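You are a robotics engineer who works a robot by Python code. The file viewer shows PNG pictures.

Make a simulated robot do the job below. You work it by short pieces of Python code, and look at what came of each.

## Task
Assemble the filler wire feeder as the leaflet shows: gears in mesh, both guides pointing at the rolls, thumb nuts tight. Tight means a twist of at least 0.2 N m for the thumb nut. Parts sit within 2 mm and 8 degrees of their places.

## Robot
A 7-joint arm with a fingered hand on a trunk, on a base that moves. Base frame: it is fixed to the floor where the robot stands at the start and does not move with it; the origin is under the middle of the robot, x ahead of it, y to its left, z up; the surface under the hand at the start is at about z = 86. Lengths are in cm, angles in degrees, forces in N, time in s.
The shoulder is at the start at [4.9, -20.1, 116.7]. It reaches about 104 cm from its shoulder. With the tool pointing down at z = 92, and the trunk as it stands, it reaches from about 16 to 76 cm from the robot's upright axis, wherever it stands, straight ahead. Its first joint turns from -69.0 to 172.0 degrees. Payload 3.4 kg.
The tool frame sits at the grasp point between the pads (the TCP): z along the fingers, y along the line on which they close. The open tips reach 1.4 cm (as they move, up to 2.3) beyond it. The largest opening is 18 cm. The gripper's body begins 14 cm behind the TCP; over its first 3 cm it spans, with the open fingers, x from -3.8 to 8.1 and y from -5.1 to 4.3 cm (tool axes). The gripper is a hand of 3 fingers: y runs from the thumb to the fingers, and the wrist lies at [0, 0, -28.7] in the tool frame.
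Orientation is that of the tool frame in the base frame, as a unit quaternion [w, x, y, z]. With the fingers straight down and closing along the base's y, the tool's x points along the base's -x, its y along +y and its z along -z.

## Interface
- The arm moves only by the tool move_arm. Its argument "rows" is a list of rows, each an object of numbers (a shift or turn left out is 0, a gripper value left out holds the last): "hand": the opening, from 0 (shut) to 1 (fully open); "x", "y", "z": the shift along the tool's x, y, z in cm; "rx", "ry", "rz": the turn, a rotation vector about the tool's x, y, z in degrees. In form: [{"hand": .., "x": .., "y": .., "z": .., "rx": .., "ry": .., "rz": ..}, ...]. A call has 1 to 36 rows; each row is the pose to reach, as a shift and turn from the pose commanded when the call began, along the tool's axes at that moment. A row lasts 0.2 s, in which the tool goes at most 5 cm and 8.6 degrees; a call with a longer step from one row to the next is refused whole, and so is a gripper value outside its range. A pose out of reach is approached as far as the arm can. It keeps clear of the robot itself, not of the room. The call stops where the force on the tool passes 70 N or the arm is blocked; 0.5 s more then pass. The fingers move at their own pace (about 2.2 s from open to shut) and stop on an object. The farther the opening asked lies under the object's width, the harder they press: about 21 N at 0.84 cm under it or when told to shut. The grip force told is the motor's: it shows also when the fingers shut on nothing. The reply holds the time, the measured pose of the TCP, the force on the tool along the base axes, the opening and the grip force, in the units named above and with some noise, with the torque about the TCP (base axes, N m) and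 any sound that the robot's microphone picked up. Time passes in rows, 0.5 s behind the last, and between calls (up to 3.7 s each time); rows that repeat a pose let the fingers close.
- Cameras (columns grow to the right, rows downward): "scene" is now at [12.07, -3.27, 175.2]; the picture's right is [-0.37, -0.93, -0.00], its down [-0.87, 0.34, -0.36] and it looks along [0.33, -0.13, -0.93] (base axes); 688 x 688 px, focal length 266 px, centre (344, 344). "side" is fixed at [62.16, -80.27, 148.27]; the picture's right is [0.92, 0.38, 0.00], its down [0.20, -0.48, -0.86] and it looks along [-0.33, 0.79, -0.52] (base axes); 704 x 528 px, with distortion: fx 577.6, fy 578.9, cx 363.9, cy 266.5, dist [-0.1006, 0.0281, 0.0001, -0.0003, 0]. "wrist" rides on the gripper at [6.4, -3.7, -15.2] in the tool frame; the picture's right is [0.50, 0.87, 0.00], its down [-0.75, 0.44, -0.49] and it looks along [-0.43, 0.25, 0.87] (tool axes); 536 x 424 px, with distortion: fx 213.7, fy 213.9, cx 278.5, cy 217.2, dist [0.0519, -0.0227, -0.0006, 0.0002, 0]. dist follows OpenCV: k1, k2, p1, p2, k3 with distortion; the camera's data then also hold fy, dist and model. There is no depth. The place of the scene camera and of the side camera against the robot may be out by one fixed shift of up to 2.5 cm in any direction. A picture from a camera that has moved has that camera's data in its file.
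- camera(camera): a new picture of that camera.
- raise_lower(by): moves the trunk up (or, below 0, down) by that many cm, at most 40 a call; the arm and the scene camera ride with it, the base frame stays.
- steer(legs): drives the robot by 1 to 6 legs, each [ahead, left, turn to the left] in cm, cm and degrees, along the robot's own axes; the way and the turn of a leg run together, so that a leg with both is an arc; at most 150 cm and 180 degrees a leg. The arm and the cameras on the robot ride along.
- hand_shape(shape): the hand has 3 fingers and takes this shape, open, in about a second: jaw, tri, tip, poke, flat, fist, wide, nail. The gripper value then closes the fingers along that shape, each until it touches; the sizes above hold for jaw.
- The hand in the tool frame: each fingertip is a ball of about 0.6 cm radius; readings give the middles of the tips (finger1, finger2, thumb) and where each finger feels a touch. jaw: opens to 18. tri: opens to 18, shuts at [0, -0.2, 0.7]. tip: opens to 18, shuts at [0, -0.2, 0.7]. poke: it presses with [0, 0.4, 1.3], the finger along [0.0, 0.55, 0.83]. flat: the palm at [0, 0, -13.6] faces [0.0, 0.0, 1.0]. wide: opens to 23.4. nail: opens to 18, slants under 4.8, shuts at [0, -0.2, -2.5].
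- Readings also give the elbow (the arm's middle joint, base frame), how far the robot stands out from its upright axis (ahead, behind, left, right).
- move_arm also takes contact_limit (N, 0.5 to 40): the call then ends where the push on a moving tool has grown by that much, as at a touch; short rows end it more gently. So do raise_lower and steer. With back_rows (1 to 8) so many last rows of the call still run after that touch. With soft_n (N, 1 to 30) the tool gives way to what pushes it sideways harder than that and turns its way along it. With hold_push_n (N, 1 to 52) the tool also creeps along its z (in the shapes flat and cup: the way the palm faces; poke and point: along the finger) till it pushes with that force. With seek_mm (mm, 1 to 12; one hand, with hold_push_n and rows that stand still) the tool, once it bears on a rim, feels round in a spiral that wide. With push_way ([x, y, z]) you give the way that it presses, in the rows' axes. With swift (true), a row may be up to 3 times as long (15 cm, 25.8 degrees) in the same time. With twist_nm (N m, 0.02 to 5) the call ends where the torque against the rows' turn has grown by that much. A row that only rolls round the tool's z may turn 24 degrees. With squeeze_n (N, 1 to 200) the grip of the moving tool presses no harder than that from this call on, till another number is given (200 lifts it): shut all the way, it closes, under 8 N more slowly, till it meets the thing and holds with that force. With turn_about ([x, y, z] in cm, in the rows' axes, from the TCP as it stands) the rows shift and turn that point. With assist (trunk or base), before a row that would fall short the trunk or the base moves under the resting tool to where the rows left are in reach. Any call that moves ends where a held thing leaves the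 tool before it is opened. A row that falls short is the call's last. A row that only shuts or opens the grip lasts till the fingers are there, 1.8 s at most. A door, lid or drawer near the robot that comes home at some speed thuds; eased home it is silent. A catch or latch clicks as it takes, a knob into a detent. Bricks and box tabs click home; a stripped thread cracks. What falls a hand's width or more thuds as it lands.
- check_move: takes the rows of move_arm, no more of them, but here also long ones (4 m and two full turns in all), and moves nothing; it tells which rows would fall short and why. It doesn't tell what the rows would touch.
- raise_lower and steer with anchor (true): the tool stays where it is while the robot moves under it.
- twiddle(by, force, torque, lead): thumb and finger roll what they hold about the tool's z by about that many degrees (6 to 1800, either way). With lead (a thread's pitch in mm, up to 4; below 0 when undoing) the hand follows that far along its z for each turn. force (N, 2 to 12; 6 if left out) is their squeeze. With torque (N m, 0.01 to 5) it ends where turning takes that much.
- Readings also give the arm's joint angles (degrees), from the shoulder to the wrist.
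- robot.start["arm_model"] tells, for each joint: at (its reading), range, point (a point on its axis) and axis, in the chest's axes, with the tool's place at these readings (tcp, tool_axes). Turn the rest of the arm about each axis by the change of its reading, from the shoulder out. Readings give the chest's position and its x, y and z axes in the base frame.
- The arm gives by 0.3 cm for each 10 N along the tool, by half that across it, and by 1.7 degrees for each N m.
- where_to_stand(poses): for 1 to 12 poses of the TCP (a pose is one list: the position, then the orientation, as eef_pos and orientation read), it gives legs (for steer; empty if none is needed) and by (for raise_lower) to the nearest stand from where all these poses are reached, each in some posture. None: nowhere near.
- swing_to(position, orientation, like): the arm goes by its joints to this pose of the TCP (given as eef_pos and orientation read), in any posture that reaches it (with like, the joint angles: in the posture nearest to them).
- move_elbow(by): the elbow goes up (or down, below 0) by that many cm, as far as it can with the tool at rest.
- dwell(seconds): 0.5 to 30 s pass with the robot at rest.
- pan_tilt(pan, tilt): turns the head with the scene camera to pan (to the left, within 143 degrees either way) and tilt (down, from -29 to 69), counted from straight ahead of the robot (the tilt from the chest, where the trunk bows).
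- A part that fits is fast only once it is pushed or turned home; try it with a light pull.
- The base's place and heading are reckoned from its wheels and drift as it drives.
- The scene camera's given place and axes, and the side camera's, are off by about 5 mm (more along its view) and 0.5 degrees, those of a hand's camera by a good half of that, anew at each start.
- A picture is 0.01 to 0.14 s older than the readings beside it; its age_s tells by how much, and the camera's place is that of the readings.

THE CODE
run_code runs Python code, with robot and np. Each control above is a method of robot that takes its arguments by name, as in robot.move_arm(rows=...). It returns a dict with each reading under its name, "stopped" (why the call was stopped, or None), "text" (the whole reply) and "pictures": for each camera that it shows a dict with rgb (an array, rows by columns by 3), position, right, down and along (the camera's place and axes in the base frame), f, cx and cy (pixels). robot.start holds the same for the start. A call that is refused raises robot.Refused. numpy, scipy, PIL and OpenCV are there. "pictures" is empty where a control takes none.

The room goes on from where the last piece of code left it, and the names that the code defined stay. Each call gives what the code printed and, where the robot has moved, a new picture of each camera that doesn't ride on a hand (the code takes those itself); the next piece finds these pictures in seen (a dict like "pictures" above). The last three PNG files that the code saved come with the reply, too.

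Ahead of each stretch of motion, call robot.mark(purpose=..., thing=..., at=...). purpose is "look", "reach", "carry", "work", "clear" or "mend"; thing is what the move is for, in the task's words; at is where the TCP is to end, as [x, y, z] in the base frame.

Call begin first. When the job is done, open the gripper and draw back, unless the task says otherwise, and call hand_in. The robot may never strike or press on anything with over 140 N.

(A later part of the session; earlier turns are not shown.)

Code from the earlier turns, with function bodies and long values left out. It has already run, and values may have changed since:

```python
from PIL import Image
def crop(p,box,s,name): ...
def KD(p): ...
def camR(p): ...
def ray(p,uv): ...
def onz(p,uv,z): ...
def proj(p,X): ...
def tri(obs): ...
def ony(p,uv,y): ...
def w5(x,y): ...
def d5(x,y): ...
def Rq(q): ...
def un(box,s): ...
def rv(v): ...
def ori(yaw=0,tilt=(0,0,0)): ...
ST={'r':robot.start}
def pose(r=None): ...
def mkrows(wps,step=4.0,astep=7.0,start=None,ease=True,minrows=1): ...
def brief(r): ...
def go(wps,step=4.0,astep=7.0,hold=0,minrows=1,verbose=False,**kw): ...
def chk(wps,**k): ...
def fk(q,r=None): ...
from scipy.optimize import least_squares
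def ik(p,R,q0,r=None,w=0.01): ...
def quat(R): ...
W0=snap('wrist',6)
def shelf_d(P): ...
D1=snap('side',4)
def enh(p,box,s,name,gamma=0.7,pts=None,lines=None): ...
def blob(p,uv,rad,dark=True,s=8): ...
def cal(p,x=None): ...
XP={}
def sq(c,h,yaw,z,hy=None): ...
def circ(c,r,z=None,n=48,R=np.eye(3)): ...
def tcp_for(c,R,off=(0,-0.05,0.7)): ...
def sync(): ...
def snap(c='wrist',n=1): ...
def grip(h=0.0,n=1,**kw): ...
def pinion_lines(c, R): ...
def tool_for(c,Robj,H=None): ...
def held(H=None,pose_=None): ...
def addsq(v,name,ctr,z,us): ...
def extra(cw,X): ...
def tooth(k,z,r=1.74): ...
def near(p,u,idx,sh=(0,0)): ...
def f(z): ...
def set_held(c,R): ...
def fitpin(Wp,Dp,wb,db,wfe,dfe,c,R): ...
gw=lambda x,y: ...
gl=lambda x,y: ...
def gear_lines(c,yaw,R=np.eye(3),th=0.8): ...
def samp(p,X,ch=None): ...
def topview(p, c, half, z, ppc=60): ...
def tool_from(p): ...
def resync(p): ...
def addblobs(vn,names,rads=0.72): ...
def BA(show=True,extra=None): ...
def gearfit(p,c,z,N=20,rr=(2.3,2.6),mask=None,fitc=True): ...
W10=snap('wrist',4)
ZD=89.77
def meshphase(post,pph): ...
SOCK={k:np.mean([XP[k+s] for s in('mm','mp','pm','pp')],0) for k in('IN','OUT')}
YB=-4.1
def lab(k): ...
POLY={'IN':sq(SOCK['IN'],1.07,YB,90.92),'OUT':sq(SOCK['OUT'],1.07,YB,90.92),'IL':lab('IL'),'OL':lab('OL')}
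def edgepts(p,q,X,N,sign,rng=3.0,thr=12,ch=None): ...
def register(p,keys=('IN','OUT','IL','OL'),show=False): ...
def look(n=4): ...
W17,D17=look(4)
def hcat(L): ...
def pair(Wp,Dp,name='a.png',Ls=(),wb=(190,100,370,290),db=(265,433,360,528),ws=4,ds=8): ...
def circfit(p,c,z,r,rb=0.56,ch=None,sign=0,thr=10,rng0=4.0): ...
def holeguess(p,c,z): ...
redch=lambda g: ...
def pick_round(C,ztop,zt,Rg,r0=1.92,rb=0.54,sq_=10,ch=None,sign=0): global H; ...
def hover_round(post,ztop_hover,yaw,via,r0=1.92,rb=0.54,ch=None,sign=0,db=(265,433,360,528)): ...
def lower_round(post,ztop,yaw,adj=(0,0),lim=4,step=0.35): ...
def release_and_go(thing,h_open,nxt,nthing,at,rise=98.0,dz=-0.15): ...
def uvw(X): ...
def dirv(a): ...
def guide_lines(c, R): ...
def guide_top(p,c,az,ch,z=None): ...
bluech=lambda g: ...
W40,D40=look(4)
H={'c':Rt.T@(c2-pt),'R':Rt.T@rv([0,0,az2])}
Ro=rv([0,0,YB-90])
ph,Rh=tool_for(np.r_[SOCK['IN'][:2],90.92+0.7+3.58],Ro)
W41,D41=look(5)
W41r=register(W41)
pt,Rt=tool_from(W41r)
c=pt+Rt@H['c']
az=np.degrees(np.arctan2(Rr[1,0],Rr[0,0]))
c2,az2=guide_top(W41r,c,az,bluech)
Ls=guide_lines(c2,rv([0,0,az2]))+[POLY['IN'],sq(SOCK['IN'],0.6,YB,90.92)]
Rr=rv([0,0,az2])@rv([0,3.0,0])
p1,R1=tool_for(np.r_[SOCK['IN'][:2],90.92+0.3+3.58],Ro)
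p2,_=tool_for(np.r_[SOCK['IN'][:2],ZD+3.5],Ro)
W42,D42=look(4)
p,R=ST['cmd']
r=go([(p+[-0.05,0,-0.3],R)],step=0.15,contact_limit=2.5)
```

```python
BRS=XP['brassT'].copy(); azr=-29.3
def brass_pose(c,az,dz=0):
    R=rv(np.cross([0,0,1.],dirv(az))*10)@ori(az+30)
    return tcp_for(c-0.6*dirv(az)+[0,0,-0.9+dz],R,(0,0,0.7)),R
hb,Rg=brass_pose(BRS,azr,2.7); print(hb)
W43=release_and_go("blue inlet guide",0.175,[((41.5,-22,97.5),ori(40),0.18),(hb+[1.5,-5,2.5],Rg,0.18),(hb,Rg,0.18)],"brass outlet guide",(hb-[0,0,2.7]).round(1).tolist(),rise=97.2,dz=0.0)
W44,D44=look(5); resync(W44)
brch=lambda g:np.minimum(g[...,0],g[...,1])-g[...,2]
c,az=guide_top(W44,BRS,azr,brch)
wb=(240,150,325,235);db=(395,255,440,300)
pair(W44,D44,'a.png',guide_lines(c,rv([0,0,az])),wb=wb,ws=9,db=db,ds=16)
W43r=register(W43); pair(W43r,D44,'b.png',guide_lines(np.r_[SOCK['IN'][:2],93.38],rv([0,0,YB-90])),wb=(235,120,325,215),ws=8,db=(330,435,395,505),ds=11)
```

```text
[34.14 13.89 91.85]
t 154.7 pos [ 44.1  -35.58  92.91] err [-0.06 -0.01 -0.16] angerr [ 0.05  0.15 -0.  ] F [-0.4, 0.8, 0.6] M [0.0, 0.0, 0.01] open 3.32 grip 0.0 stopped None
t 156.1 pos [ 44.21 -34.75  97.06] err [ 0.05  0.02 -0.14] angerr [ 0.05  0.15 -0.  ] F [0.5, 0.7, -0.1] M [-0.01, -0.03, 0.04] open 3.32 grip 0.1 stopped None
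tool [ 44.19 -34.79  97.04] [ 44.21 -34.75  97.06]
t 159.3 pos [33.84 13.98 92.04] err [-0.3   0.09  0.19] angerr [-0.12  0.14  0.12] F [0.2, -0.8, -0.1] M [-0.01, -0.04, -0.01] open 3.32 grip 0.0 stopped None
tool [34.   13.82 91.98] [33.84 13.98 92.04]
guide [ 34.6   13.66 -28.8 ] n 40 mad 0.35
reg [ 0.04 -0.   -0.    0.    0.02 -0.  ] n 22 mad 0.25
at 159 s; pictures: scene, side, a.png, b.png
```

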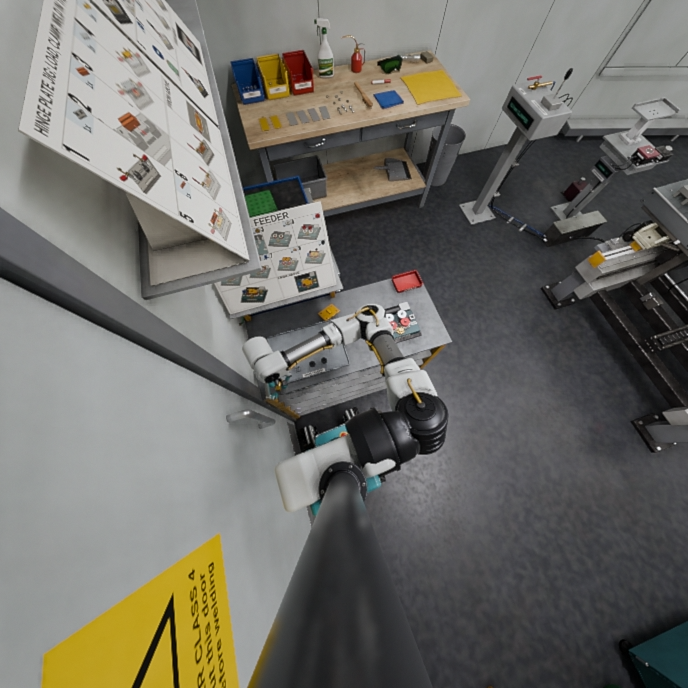

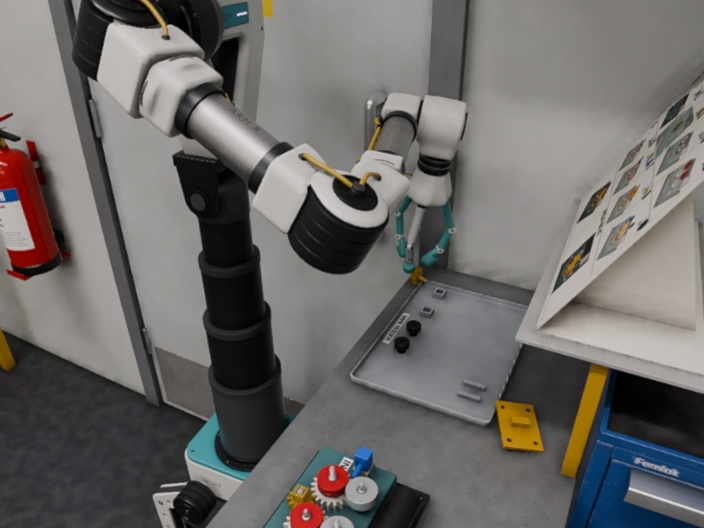

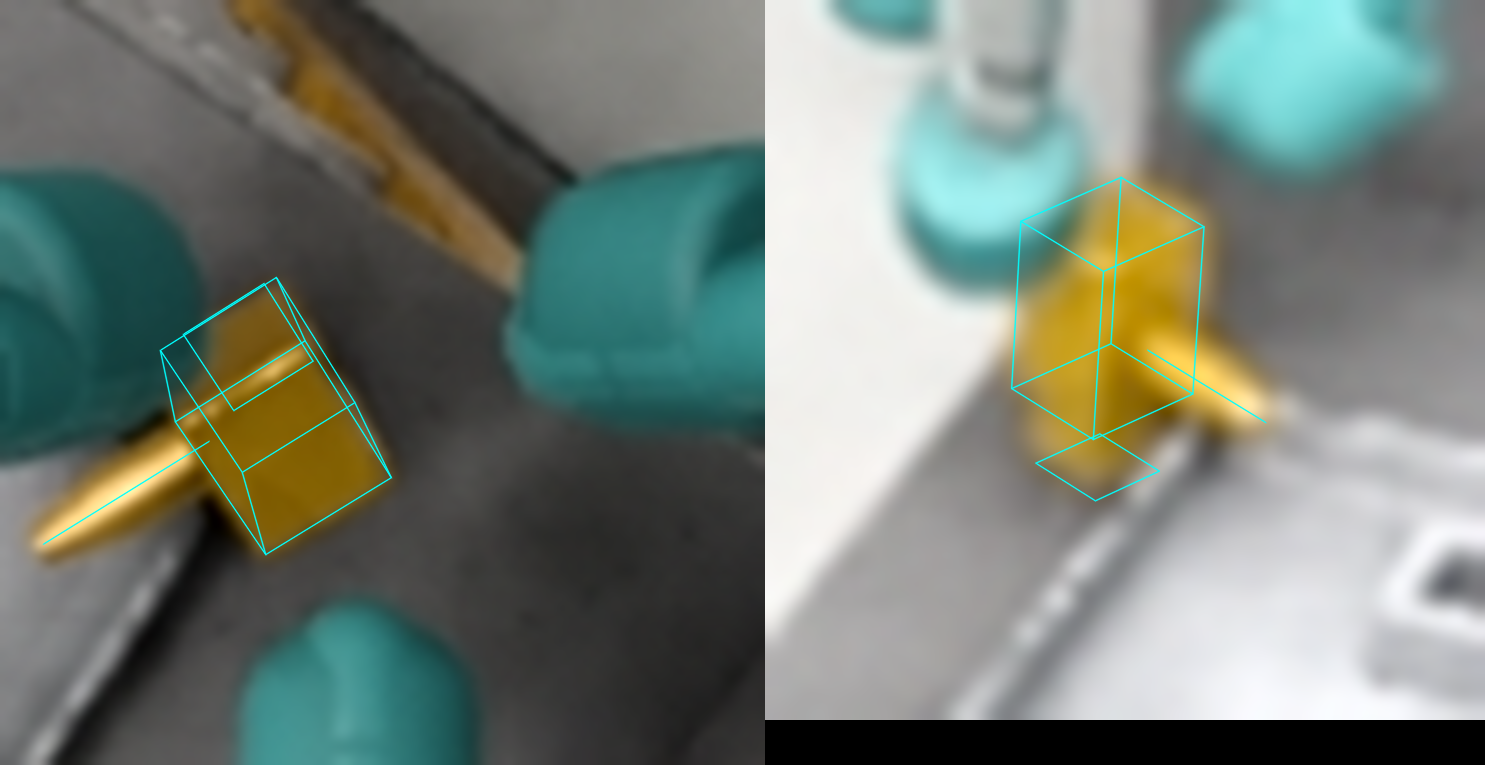

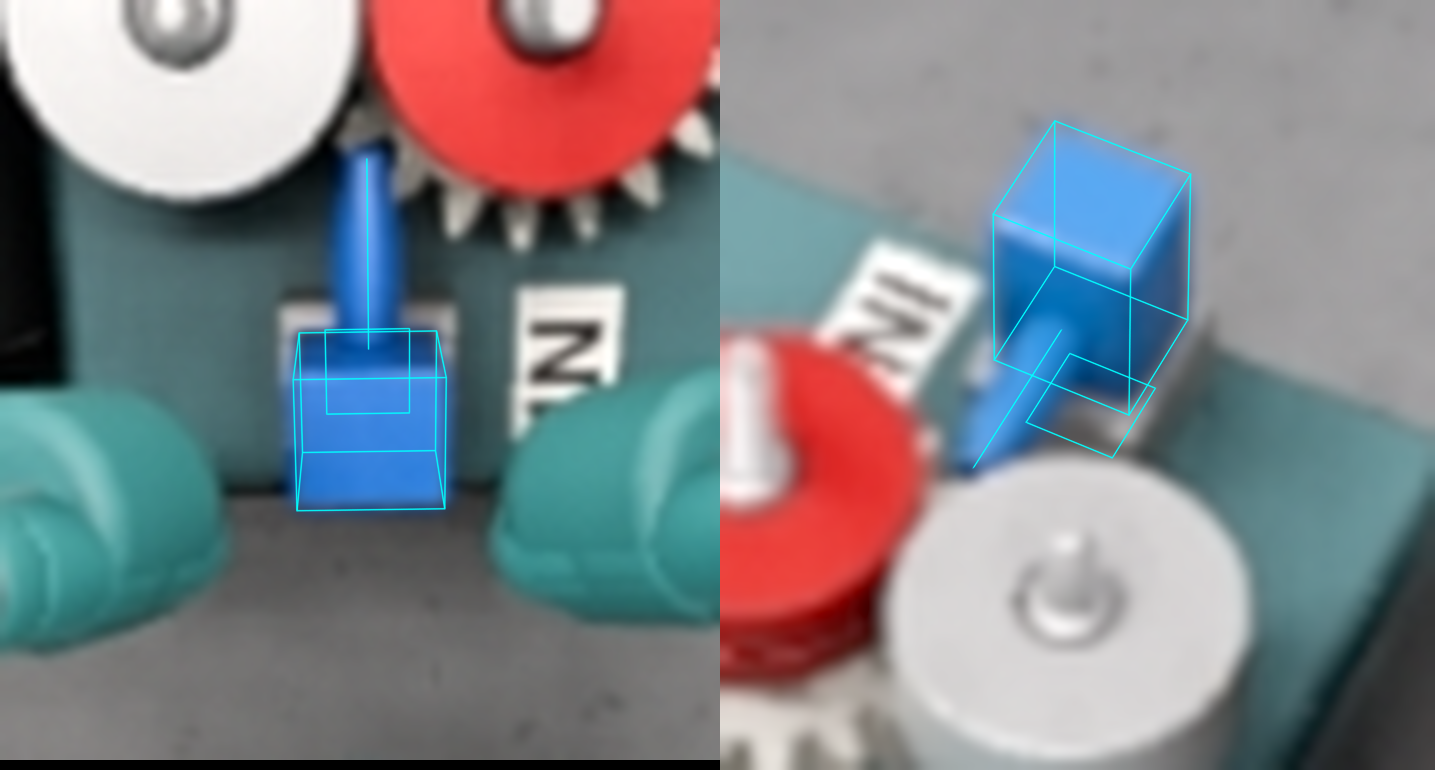

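```python
c,az=guide_top(W44,np.r_[c[:2],89.43],az,brch); pt,Rt=tool_from(W44); ST['cmd']=(pt,Rt)
pg,Rg=brass_pose(c,az); pg=pg+0.06*Rg@[0.5,0.87,0]+[0,0,0.1]
r=go([(pg+[0,0,1.9],Rg),(pg,Rg)],step=0.45,contact_limit=3)
W45,D45=look(4); c,az=guide_top(W45,c,az,brch); pt,Rt=tool_from(W45); off=rv([0,0,az]).T@(c-(pt+Rt@[-0.03,-0.05,0.7])); print(pt,'guide from finger centre',off,r['fingertips'])
pair(W45,D45,'a.png',guide_lines(c,rv([0,0,az])),wb=wb,ws=9,db=db,ds=16)
if abs(off[1])<0.13 and 0.42<off[0]<0.78 and not r['stopped']:
    r=grip(0,2,squeeze_n=7.5)
    W46,D46=look(4); c2,az2=guide_top(W46,c,az,brch); pt,Rt=tool_from(W46); print(pt,rv([0,0,az]).T@(c2-(pt+Rt@[-0.03,-0.05,0.7])))
    pair(W46,D46,'b.png',guide_lines(c2,rv([0,0,az2])),wb=wb,ws=9,db=db,ds=16)
```

```text
guide [ 34.59  13.63 -28.62] n 40 mad 0.34
t 161.2 pos [34.1  13.95 89.47] err [-0.03  0.04  0.14] angerr [ 0.27 -0.45 -0.04] F [0.3, 0.3, 0.2] M [-0.03, 0.01, -0.01] open 3.32 grip 0.1 stopped None
guide [ 34.67  13.65 -28.03] n 40 mad 0.42
[34.22 13.88 89.44] guide from finger centre [0.58 0.02 0.69] [[1.91, 1.11, 0.74], [-1.88, 1.13, 0.74], [-0.04, -2.19, 0.7]]
t 162.9 pos [34.1  13.95 89.46] err [-0.03  0.04  0.13] angerr [ 0.39 -0.57 -0.05] F [0.5, 0.3, -0.4] M [0.01, -0.03, -0.03] open 1.48 grip 3.2 stopped None
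[[0.31, 0.12, 0.67], [-1.3, 0.95, 0.72], [0.0, -1.5, 0.61]] ['touch: [[-0.11, -0.14, 0.6], [-1.08, 0.52, 0.72], [-0.12, -1.09, 0.7]]']
guide [ 34.9   13.48 -33.67] n 39 mad 0.63
[34.22 13.88 89.43] [ 0.86 -0.    0.7 ]
at 163 s; pictures: scene, side, a.png, b.png
```

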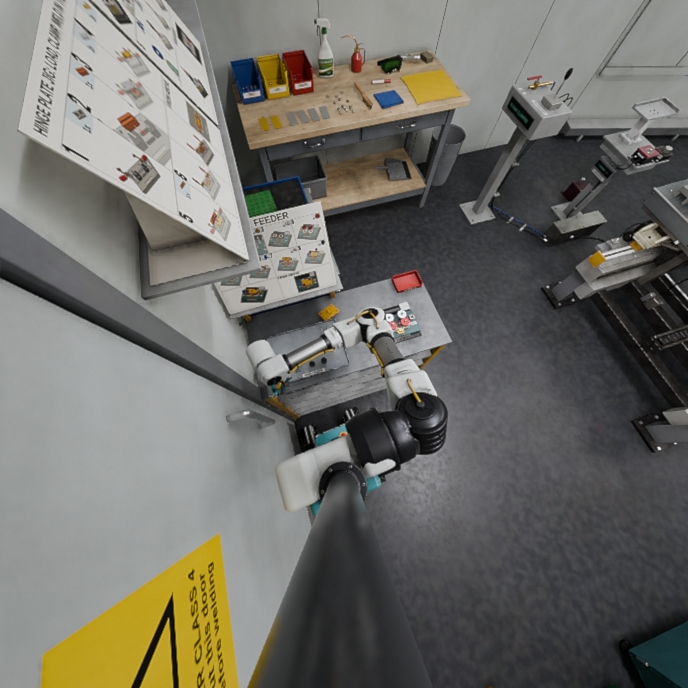

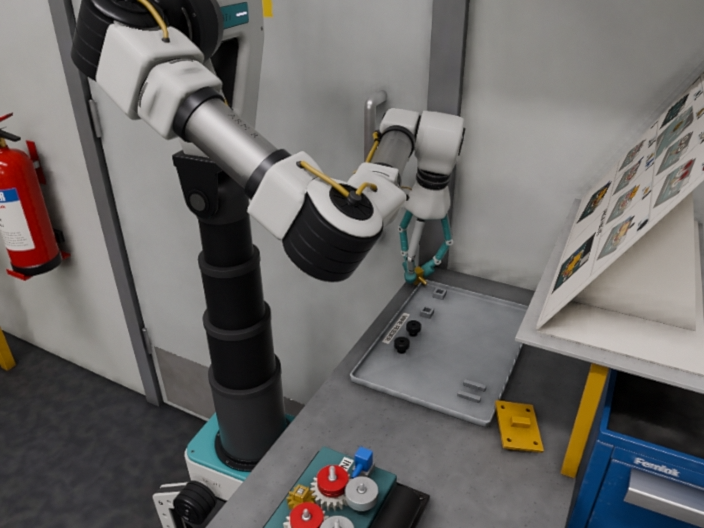

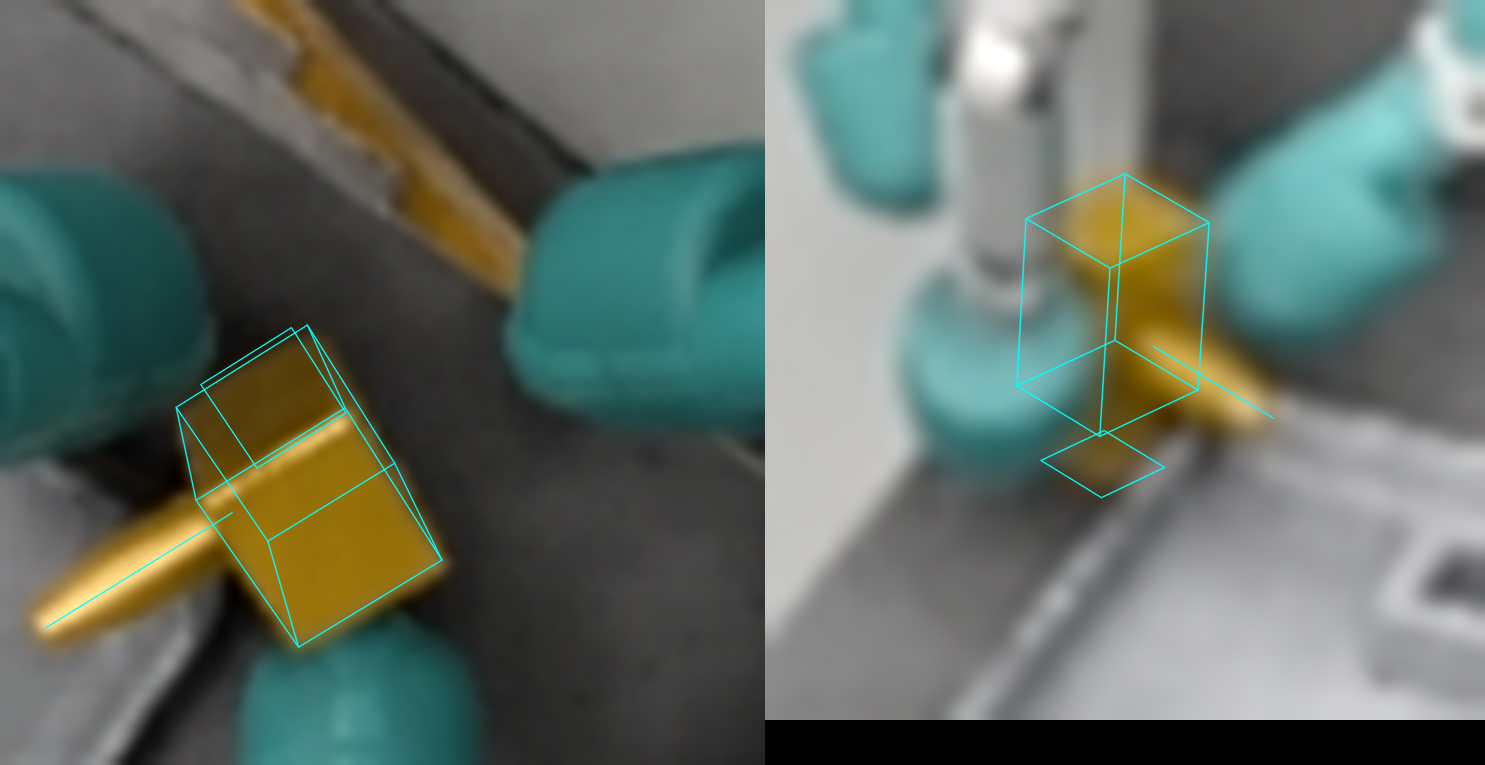

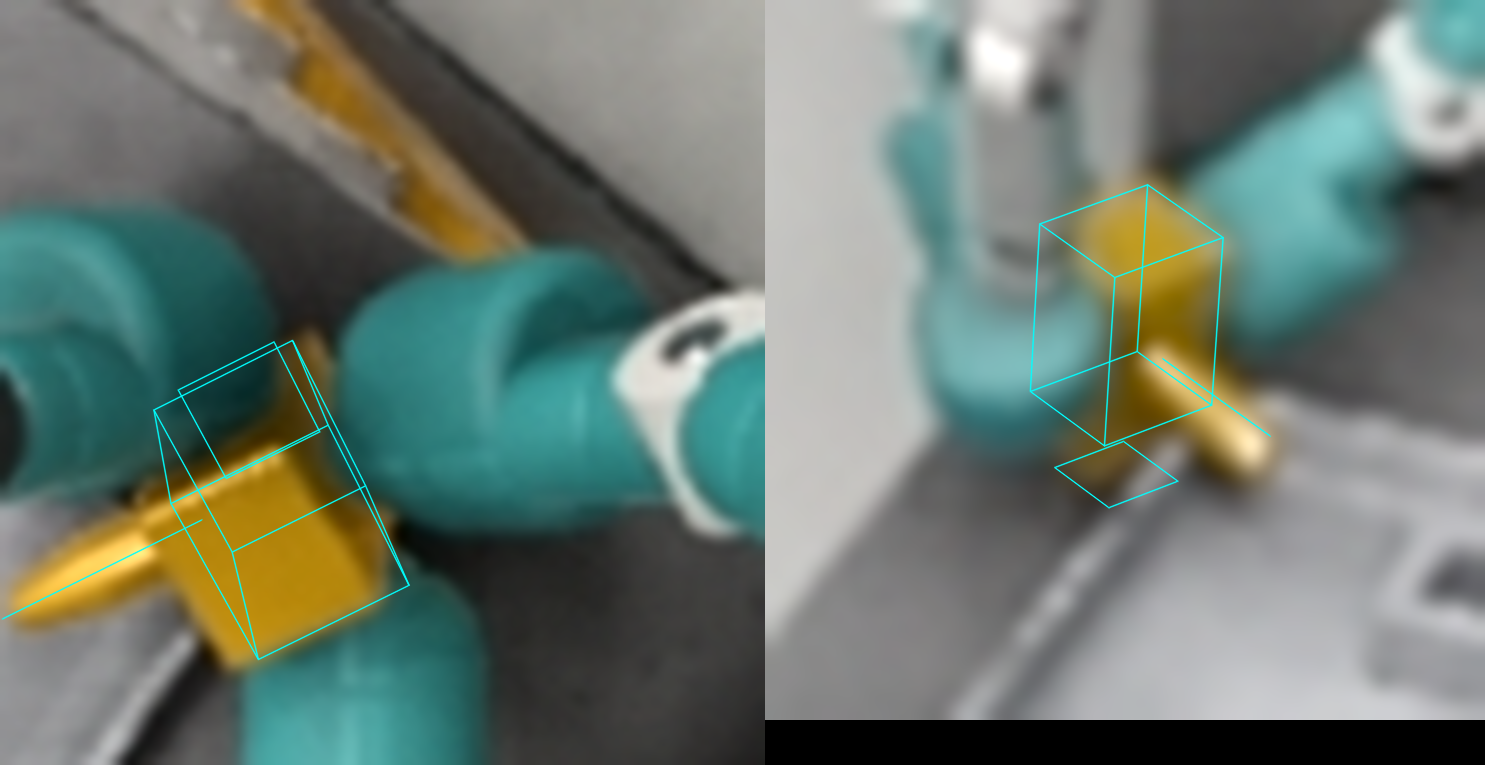

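```python
g=un((240,150),9); gd=lambda x,y:un((395,255),16)(x-765,y)
c0=np.r_[c[:2],89.43];R0=rv([0,0,az])
F=[((348,413),0,(279,446)),((446,566),0,(385,590)),((298,650),0,(232,668)),((200,498),0,(140,513)),((35,630),-1.47,(14,605)),((310,325),-2.45,(310,332))]
OP=np.array([R0.T@(onz(cal(W45),g(*u),89.43+z)-c0) for u,z,v in F]); print(OP)
SD=[([0,0,0],(1125,222),(1140,237)),([2.8,0,-1.47],(1260,412),(1255,460)),([0.55,-0.55,-3.5],(1108,480),(1105,478))]
def f(z):
    R=rv(z[3:])@R0; cc=c0+z[:3]
    e=[(proj(cal(W46),cc+OP@R.T)-np.array([g(*v) for u,_,v in F])).ravel()/0.4]
    for l,u,v in SD: e.append((proj(cal(D46),cc+R@l)[0]-proj(cal(D45),c0+R0@l)[0]-(np.array(gd(*v))-gd(*u)))/0.4)
    return np.concatenate(e)
s=least_squares(f,np.zeros(6),loss='soft_l1'); Rr=rv(s.x[3:])@R0; cr=c0+s.x[:3]; print('shift',R0.T@s.x[:3],'rot in guide axes',R0.T@s.x[3:],(s.fun*.4).round(1))
print('peg bottom shift',R0.T@(cr+Rr@[0,0,-3.58]-(c0+[0,0,-3.58])))
pt,Rt=tool_from(W46); Ht={'c':Rt.T@(cr-pt),'R':Rt.T@Rr}
pp,Rp_=tool_for(np.r_[SOCK['OUT'][:2],93.4],rv([0,0,YB+90]),Ht); print(pp,Rp_[:,2],ik(pp,Rp_,np.array([66.5,80.4,-90.5,114.6,66.7,-78.3,-166.]),w=0.003))
```

```text
[[-0.75 -0.79  0.  ]
 [-0.75  0.93  0.  ]
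 [ 0.77  0.88  0.  ]
 [ 0.71 -0.84  0.  ]
 [ 2.95 -0.03 -1.47]
 [-0.77 -0.83 -2.45]]
shift [ 0.58 -0.15  0.04] rot in guide axes [ 2.45 12.99 -0.66] [ 0.5 -0.3 -0.1  1.3  0.2 -0.2 -0.5 -0.2  0.   0.1 -0.2 -0.   0.6  0.4  0.4 -0.1 -0.6 -0.3]
peg bottom shift [-0.22  0.01  0.13]
[ 42.79 -51.98  93.11] [ 0.04  0.05 -1.  ] (array([ 119.69,   83.36, -147.  ,  113.26,   79.4 ,  -61.03, -172.  ]), np.float64(2.557817685742982))
at 163 s; pictures: none, as the robot has not moved
```

```python
H=Ht; resync(W46); p,R=ST['cmd']
robot.mark(purpose="carry",thing="brass outlet guide",at=[43.0,-51.7,93.2])
r=go([(p+[0,0,3.0],R),(p+[2.0,-2.5,7.5],R)],step=2.0); print(r['fingertips'],r.get('touch'))
for dx,dy in [(-1,-10),(-1.5,-14),(-1.5,-18)]:
    rr=dict(r); rr['chest position']=np.array([0.3,-0.8,136.8])+[dx,dy,0]
    print(dx,dy,ik(pp,Rp_,np.array([66.5,70.4,-90.5,120,66.7,-78.3,-160.]),rr,w=0.003))
print(robot.where_to_stand(poses=[pp.tolist()+quat(Rp_)])['text'])
S2=snap('scene',3); enh(S2,(270,340,470,500),5,'a.png',gamma=0.6)
crop(W0,(330,0,536,140),5,'b.png')
```

```text
tool [34.22 13.88 89.43] [34.1  13.95 89.46]
t 164.7 pos [35.93 11.45 96.89] err [-0.23  0.04 -0.06] angerr [-0.24  0.09 -0.05] F [-0.2, 0.8, -1.4] M [0.03, 0.04, 0.01] open 1.52 grip 8.3 stopped None
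[[0.04, -0.01, 0.63], [-1.31, 0.84, 0.68], [-0.02, -1.4, 0.64]] [[-0.35, -0.21, 0.6], [-1.13, 0.51, 0.7], [-0.14, -1.05, 0.58]]
-1 -10 (array([  66.41,   80.46,  -88.56,  118.67,   76.61,  -69.18, -165.97]), np.float64(0.000570559007010028))
-1.5 -14 (array([  66.23,   77.18,  -88.4 ,  121.19,   74.46,  -70.68, -160.01]), np.float64(0.0003347281800758651))
-1.5 -18 (array([  65.94,   73.95,  -88.39,  123.9 ,   72.25,  -72.24, -153.96]), np.float64(0.00023027099198126558))
legs: []
by: 0.0
at 165 s; pictures: scene, side, a.png, b.png
```

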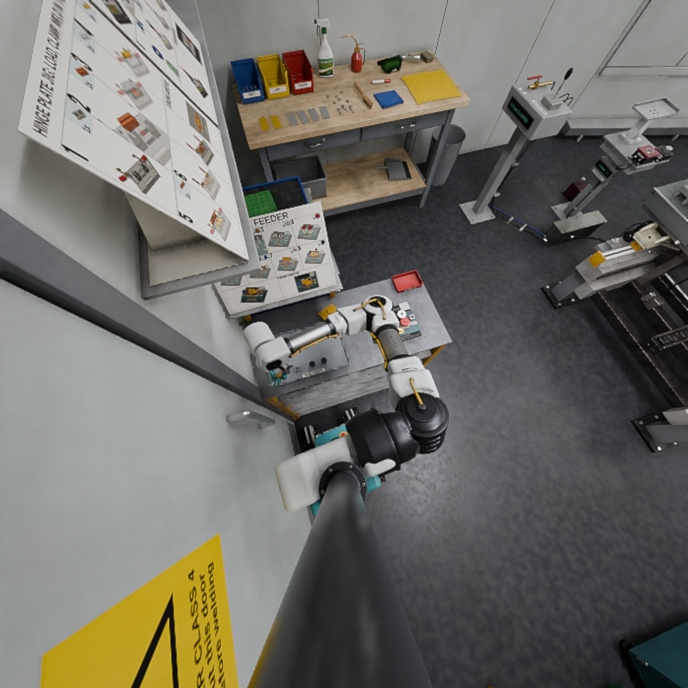

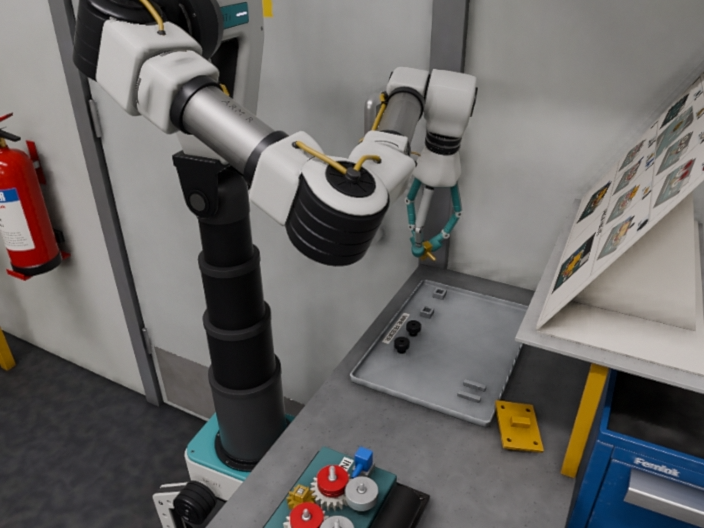

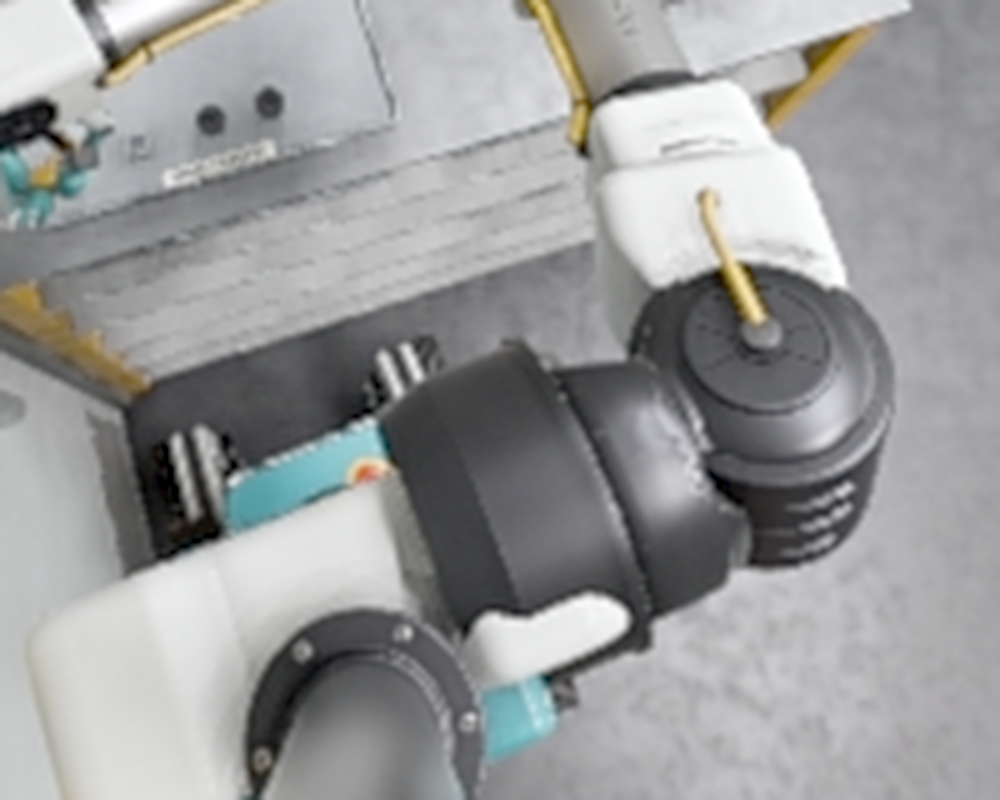

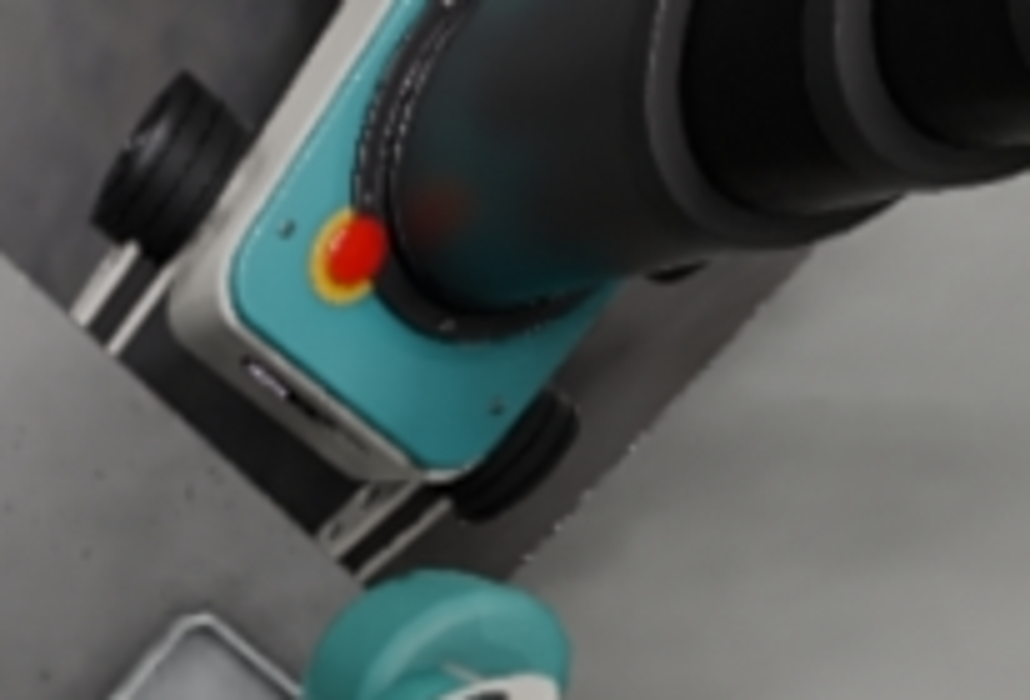

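```python
W47,D47=look(3)
pair(W47,D47,'a.png',wb=(225,160,320,255),ws=8,db=(405,225,450,275),ds=15)
pair(W46,D46,'b.png',wb=(225,160,320,255),ws=8,db=(395,250,440,300),ds=15)
```

```text
at 165 s; pictures: a.png, b.png
```

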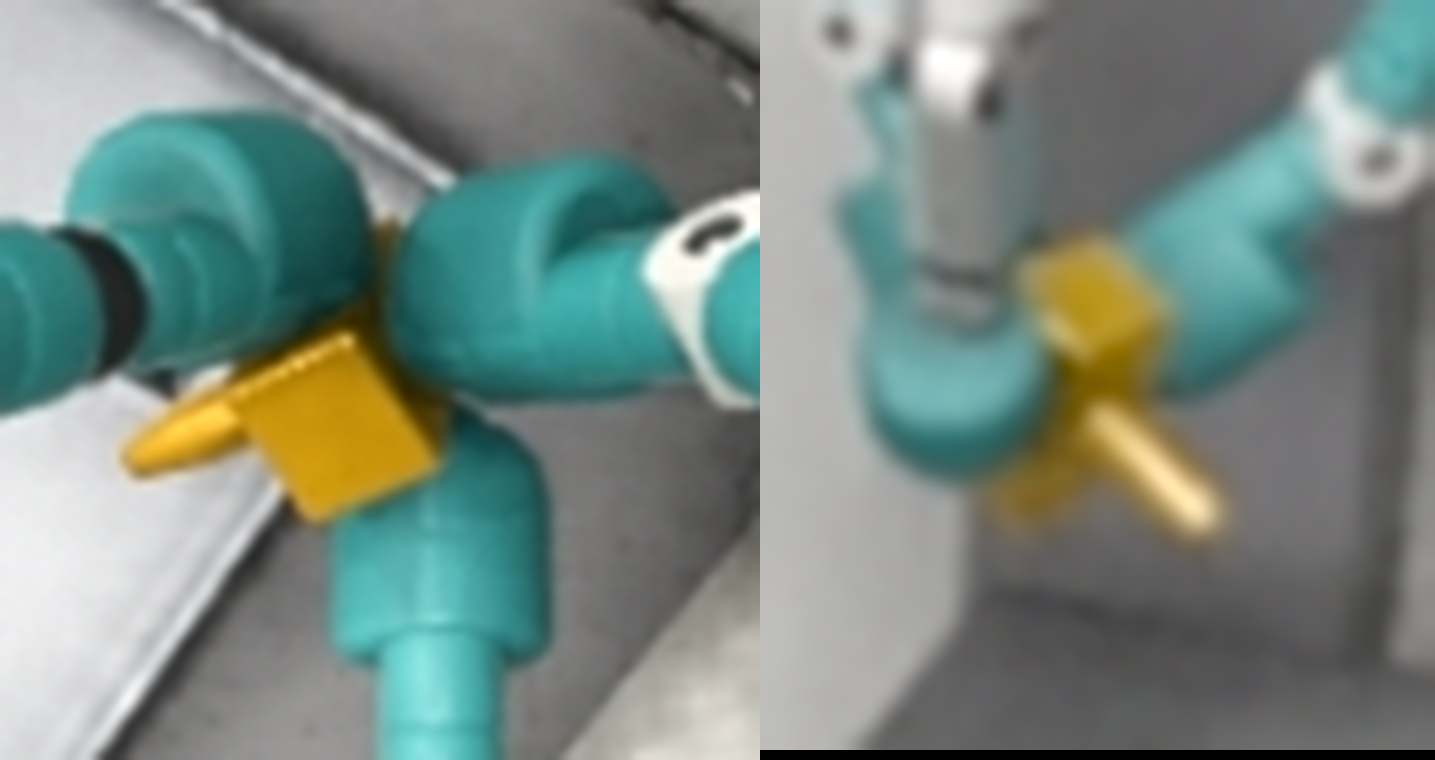

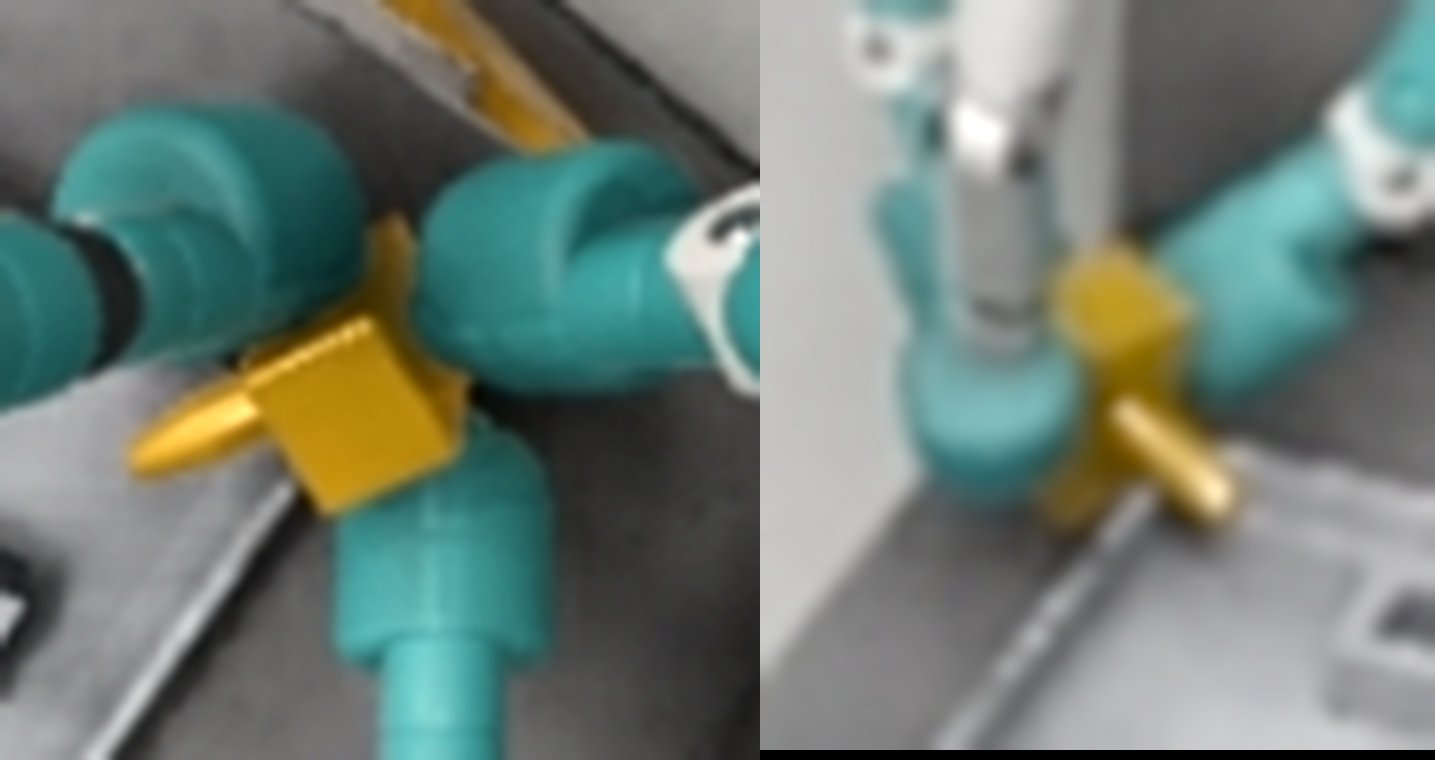

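```python
g=un((225,160),8); gd=lambda x,y:un((405,225),15)(x-760,y); gd0=lambda x,y:un((395,255),16)(x-765,y)
pt,Rt=tool_from(W47); c1=pt+Rt@Ht['c'];R1_=Rt@Ht['R']
UV=np.array([g(*u) for u in [(351,335),(441,460),(315,523),(225,394),(122,465)]])
SD=[([0,0,0],(1125,222),(1095,295)),([2.8,0,-1.47],(1260,412),(1205,522)),([0.55,-0.55,-3.5],(1108,480),(1028,535))]
def f(z):
    R=rv(z[3:])@R1_; cc=c1+z[:3]
    e=[(proj(cal(W47),cc+OP[:5]@R.T)-UV).ravel()/0.4]
    for l,u,v in SD: e.append((proj(cal(D47),cc+R@l)[0]-proj(cal(D45),c0+R0@l)[0]-(np.array(gd(*v))-gd0(*u)))/0.5)
    return np.concatenate(e+[[z[2]/0.15]])
s=least_squares(f,np.zeros(6),loss='soft_l1'); Rr=rv(s.x[3:])@R1_; cr=c1+s.x[:3]; print('shift',R1_.T@s.x[:3],'rot',R1_.T@s.x[3:],(s.fun*.4).round(1),np.sqrt(np.diag(np.linalg.inv(s.jac.T@s.jac))))
H={'c':Rt.T@(cr-pt),'R':Rt.T@Rr}; print(Rr[:,2],np.degrees(np.arctan2(Rr[1,0],Rr[0,0])))
print('holder2',tri([(cal(W17),(818/2,88/2)),(cal(D1),un((395,255),14)(628,509)),(cal(W10),un((0,0),2.5)(1226,548))]))
Image.fromarray(hcat([topview(W47,(40.3,10.3,0),3,87.38,100),topview(W17,(40.3,10.3,0),3,87.38,100)])).save('a.png')
pair(W47,D47,'b.png',guide_lines(cr,Rr),wb=(225,160,320,255),ws=8,db=(405,225,450,275),ds=15)
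```

```text
shift [ 0.24  0.07 -0.02] rot [-4.85  1.69  1.66] [-0.1 -0.2  0.5  0.4  0.1 -0.3 -0.3  0.1 -0.1 -0.3  0.6  0.1  0.4 -0.4  0.2 -0.1 -0.2] [0.03 0.03 0.07 1.26 0.87 0.89]
[ 0.24 -0.08  0.97] -26.850607814343196
holder2 (array([40.49, 10.6 , 87.43]), [0.04653225435851768, 0.0750905509026804, 0.05292857543655319])
at 165 s; pictures: a.png, b.png
```

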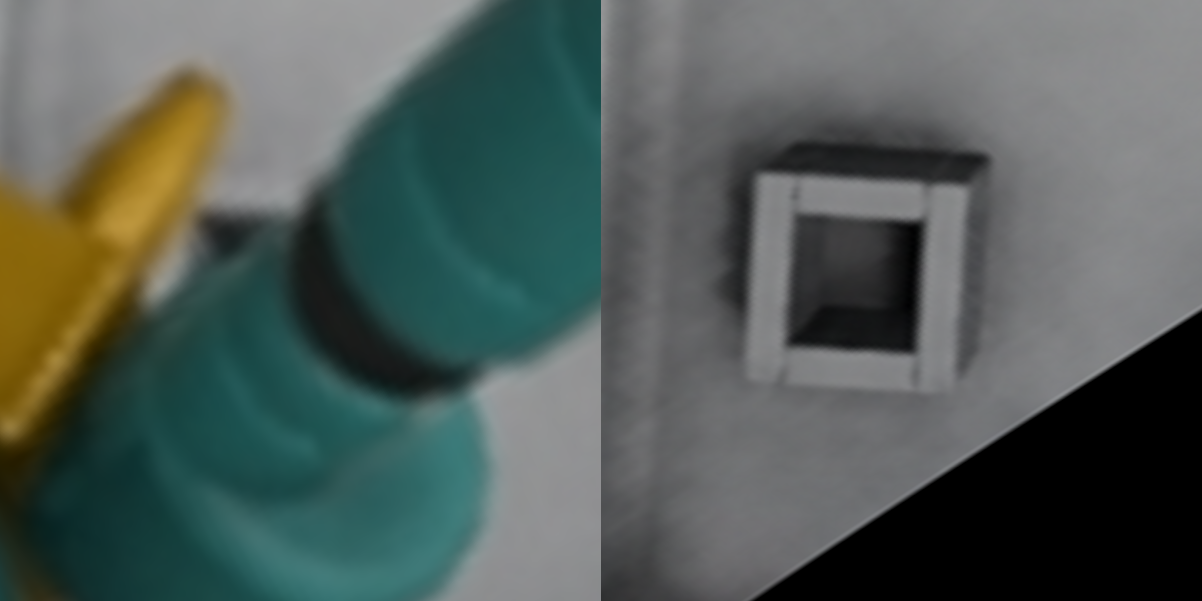

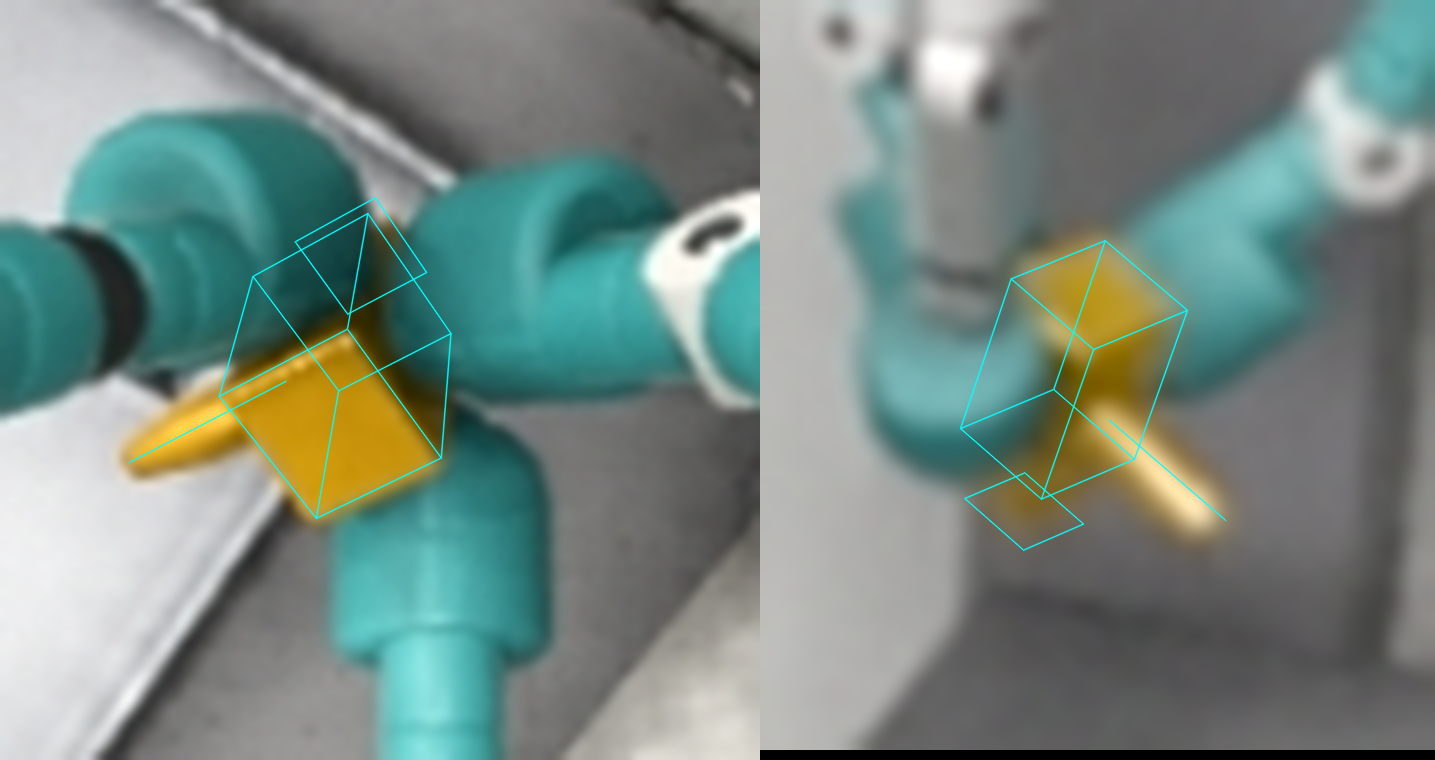

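```python
HD=np.array([40.48,10.62,87.4]); Ro=rv([0,0,-3.5]); ST['cmd']=((pt+pose()[0])/2,Rt)
ph,Rh=tool_for(HD+[0,0,0.5+3.55],Ro); print(ph,Rh[:,2])
robot.mark(purpose="mend",thing="brass outlet guide",at=(ph-[0,0,1.6]).round(1).tolist())
r=go([(ph+[-0.3,0,2.0],Rh),(ph,Rh)],step=2.0,astep=7); print(r['fingertips'],r.get('touch'))
W48,D48=look(4); pt,Rt=tool_from(W48); c1=pt+Rt@H['c'];R1_=Rt@H['R']; print(c1,R1_[:,2])
Ls=guide_lines(c1,R1_)+[sq(HD,1.07,-3.5,87.4),sq(HD,0.65,-3.5,87.4)]
pair(W48,D48,'a.png',wb=(225,160,320,255),ws=8,db=(418,255,463,305),ds=15);pair(W48,D48,'b.png',Ls,wb=(225,160,320,255),ws=8,db=(418,255,463,305),ds=15)
```

```text
[39.2  10.82 91.15] [ 0.09  0.04 -1.  ]
t 166.5 pos [39.28 10.9  91.19] err [0.08 0.08 0.04] angerr [ 0.22 -0.08 -0.1 ] F [-0.8, -0.4, -0.9] M [0.01, 0.03, -0.02] open 1.53 grip 8.1 stopped None
[[0.04, -0.01, 0.63], [-1.31, 0.84, 0.68], [-0.03, -1.46, 0.59]] [[-0.23, -0.24, 0.6], [-1.07, 0.36, 0.7], [-0.17, -1.06, 0.55]]
[40.4  10.6  91.55] [-0. -0.  1.]
at 166 s; pictures: scene, side, a.png, b.png
```

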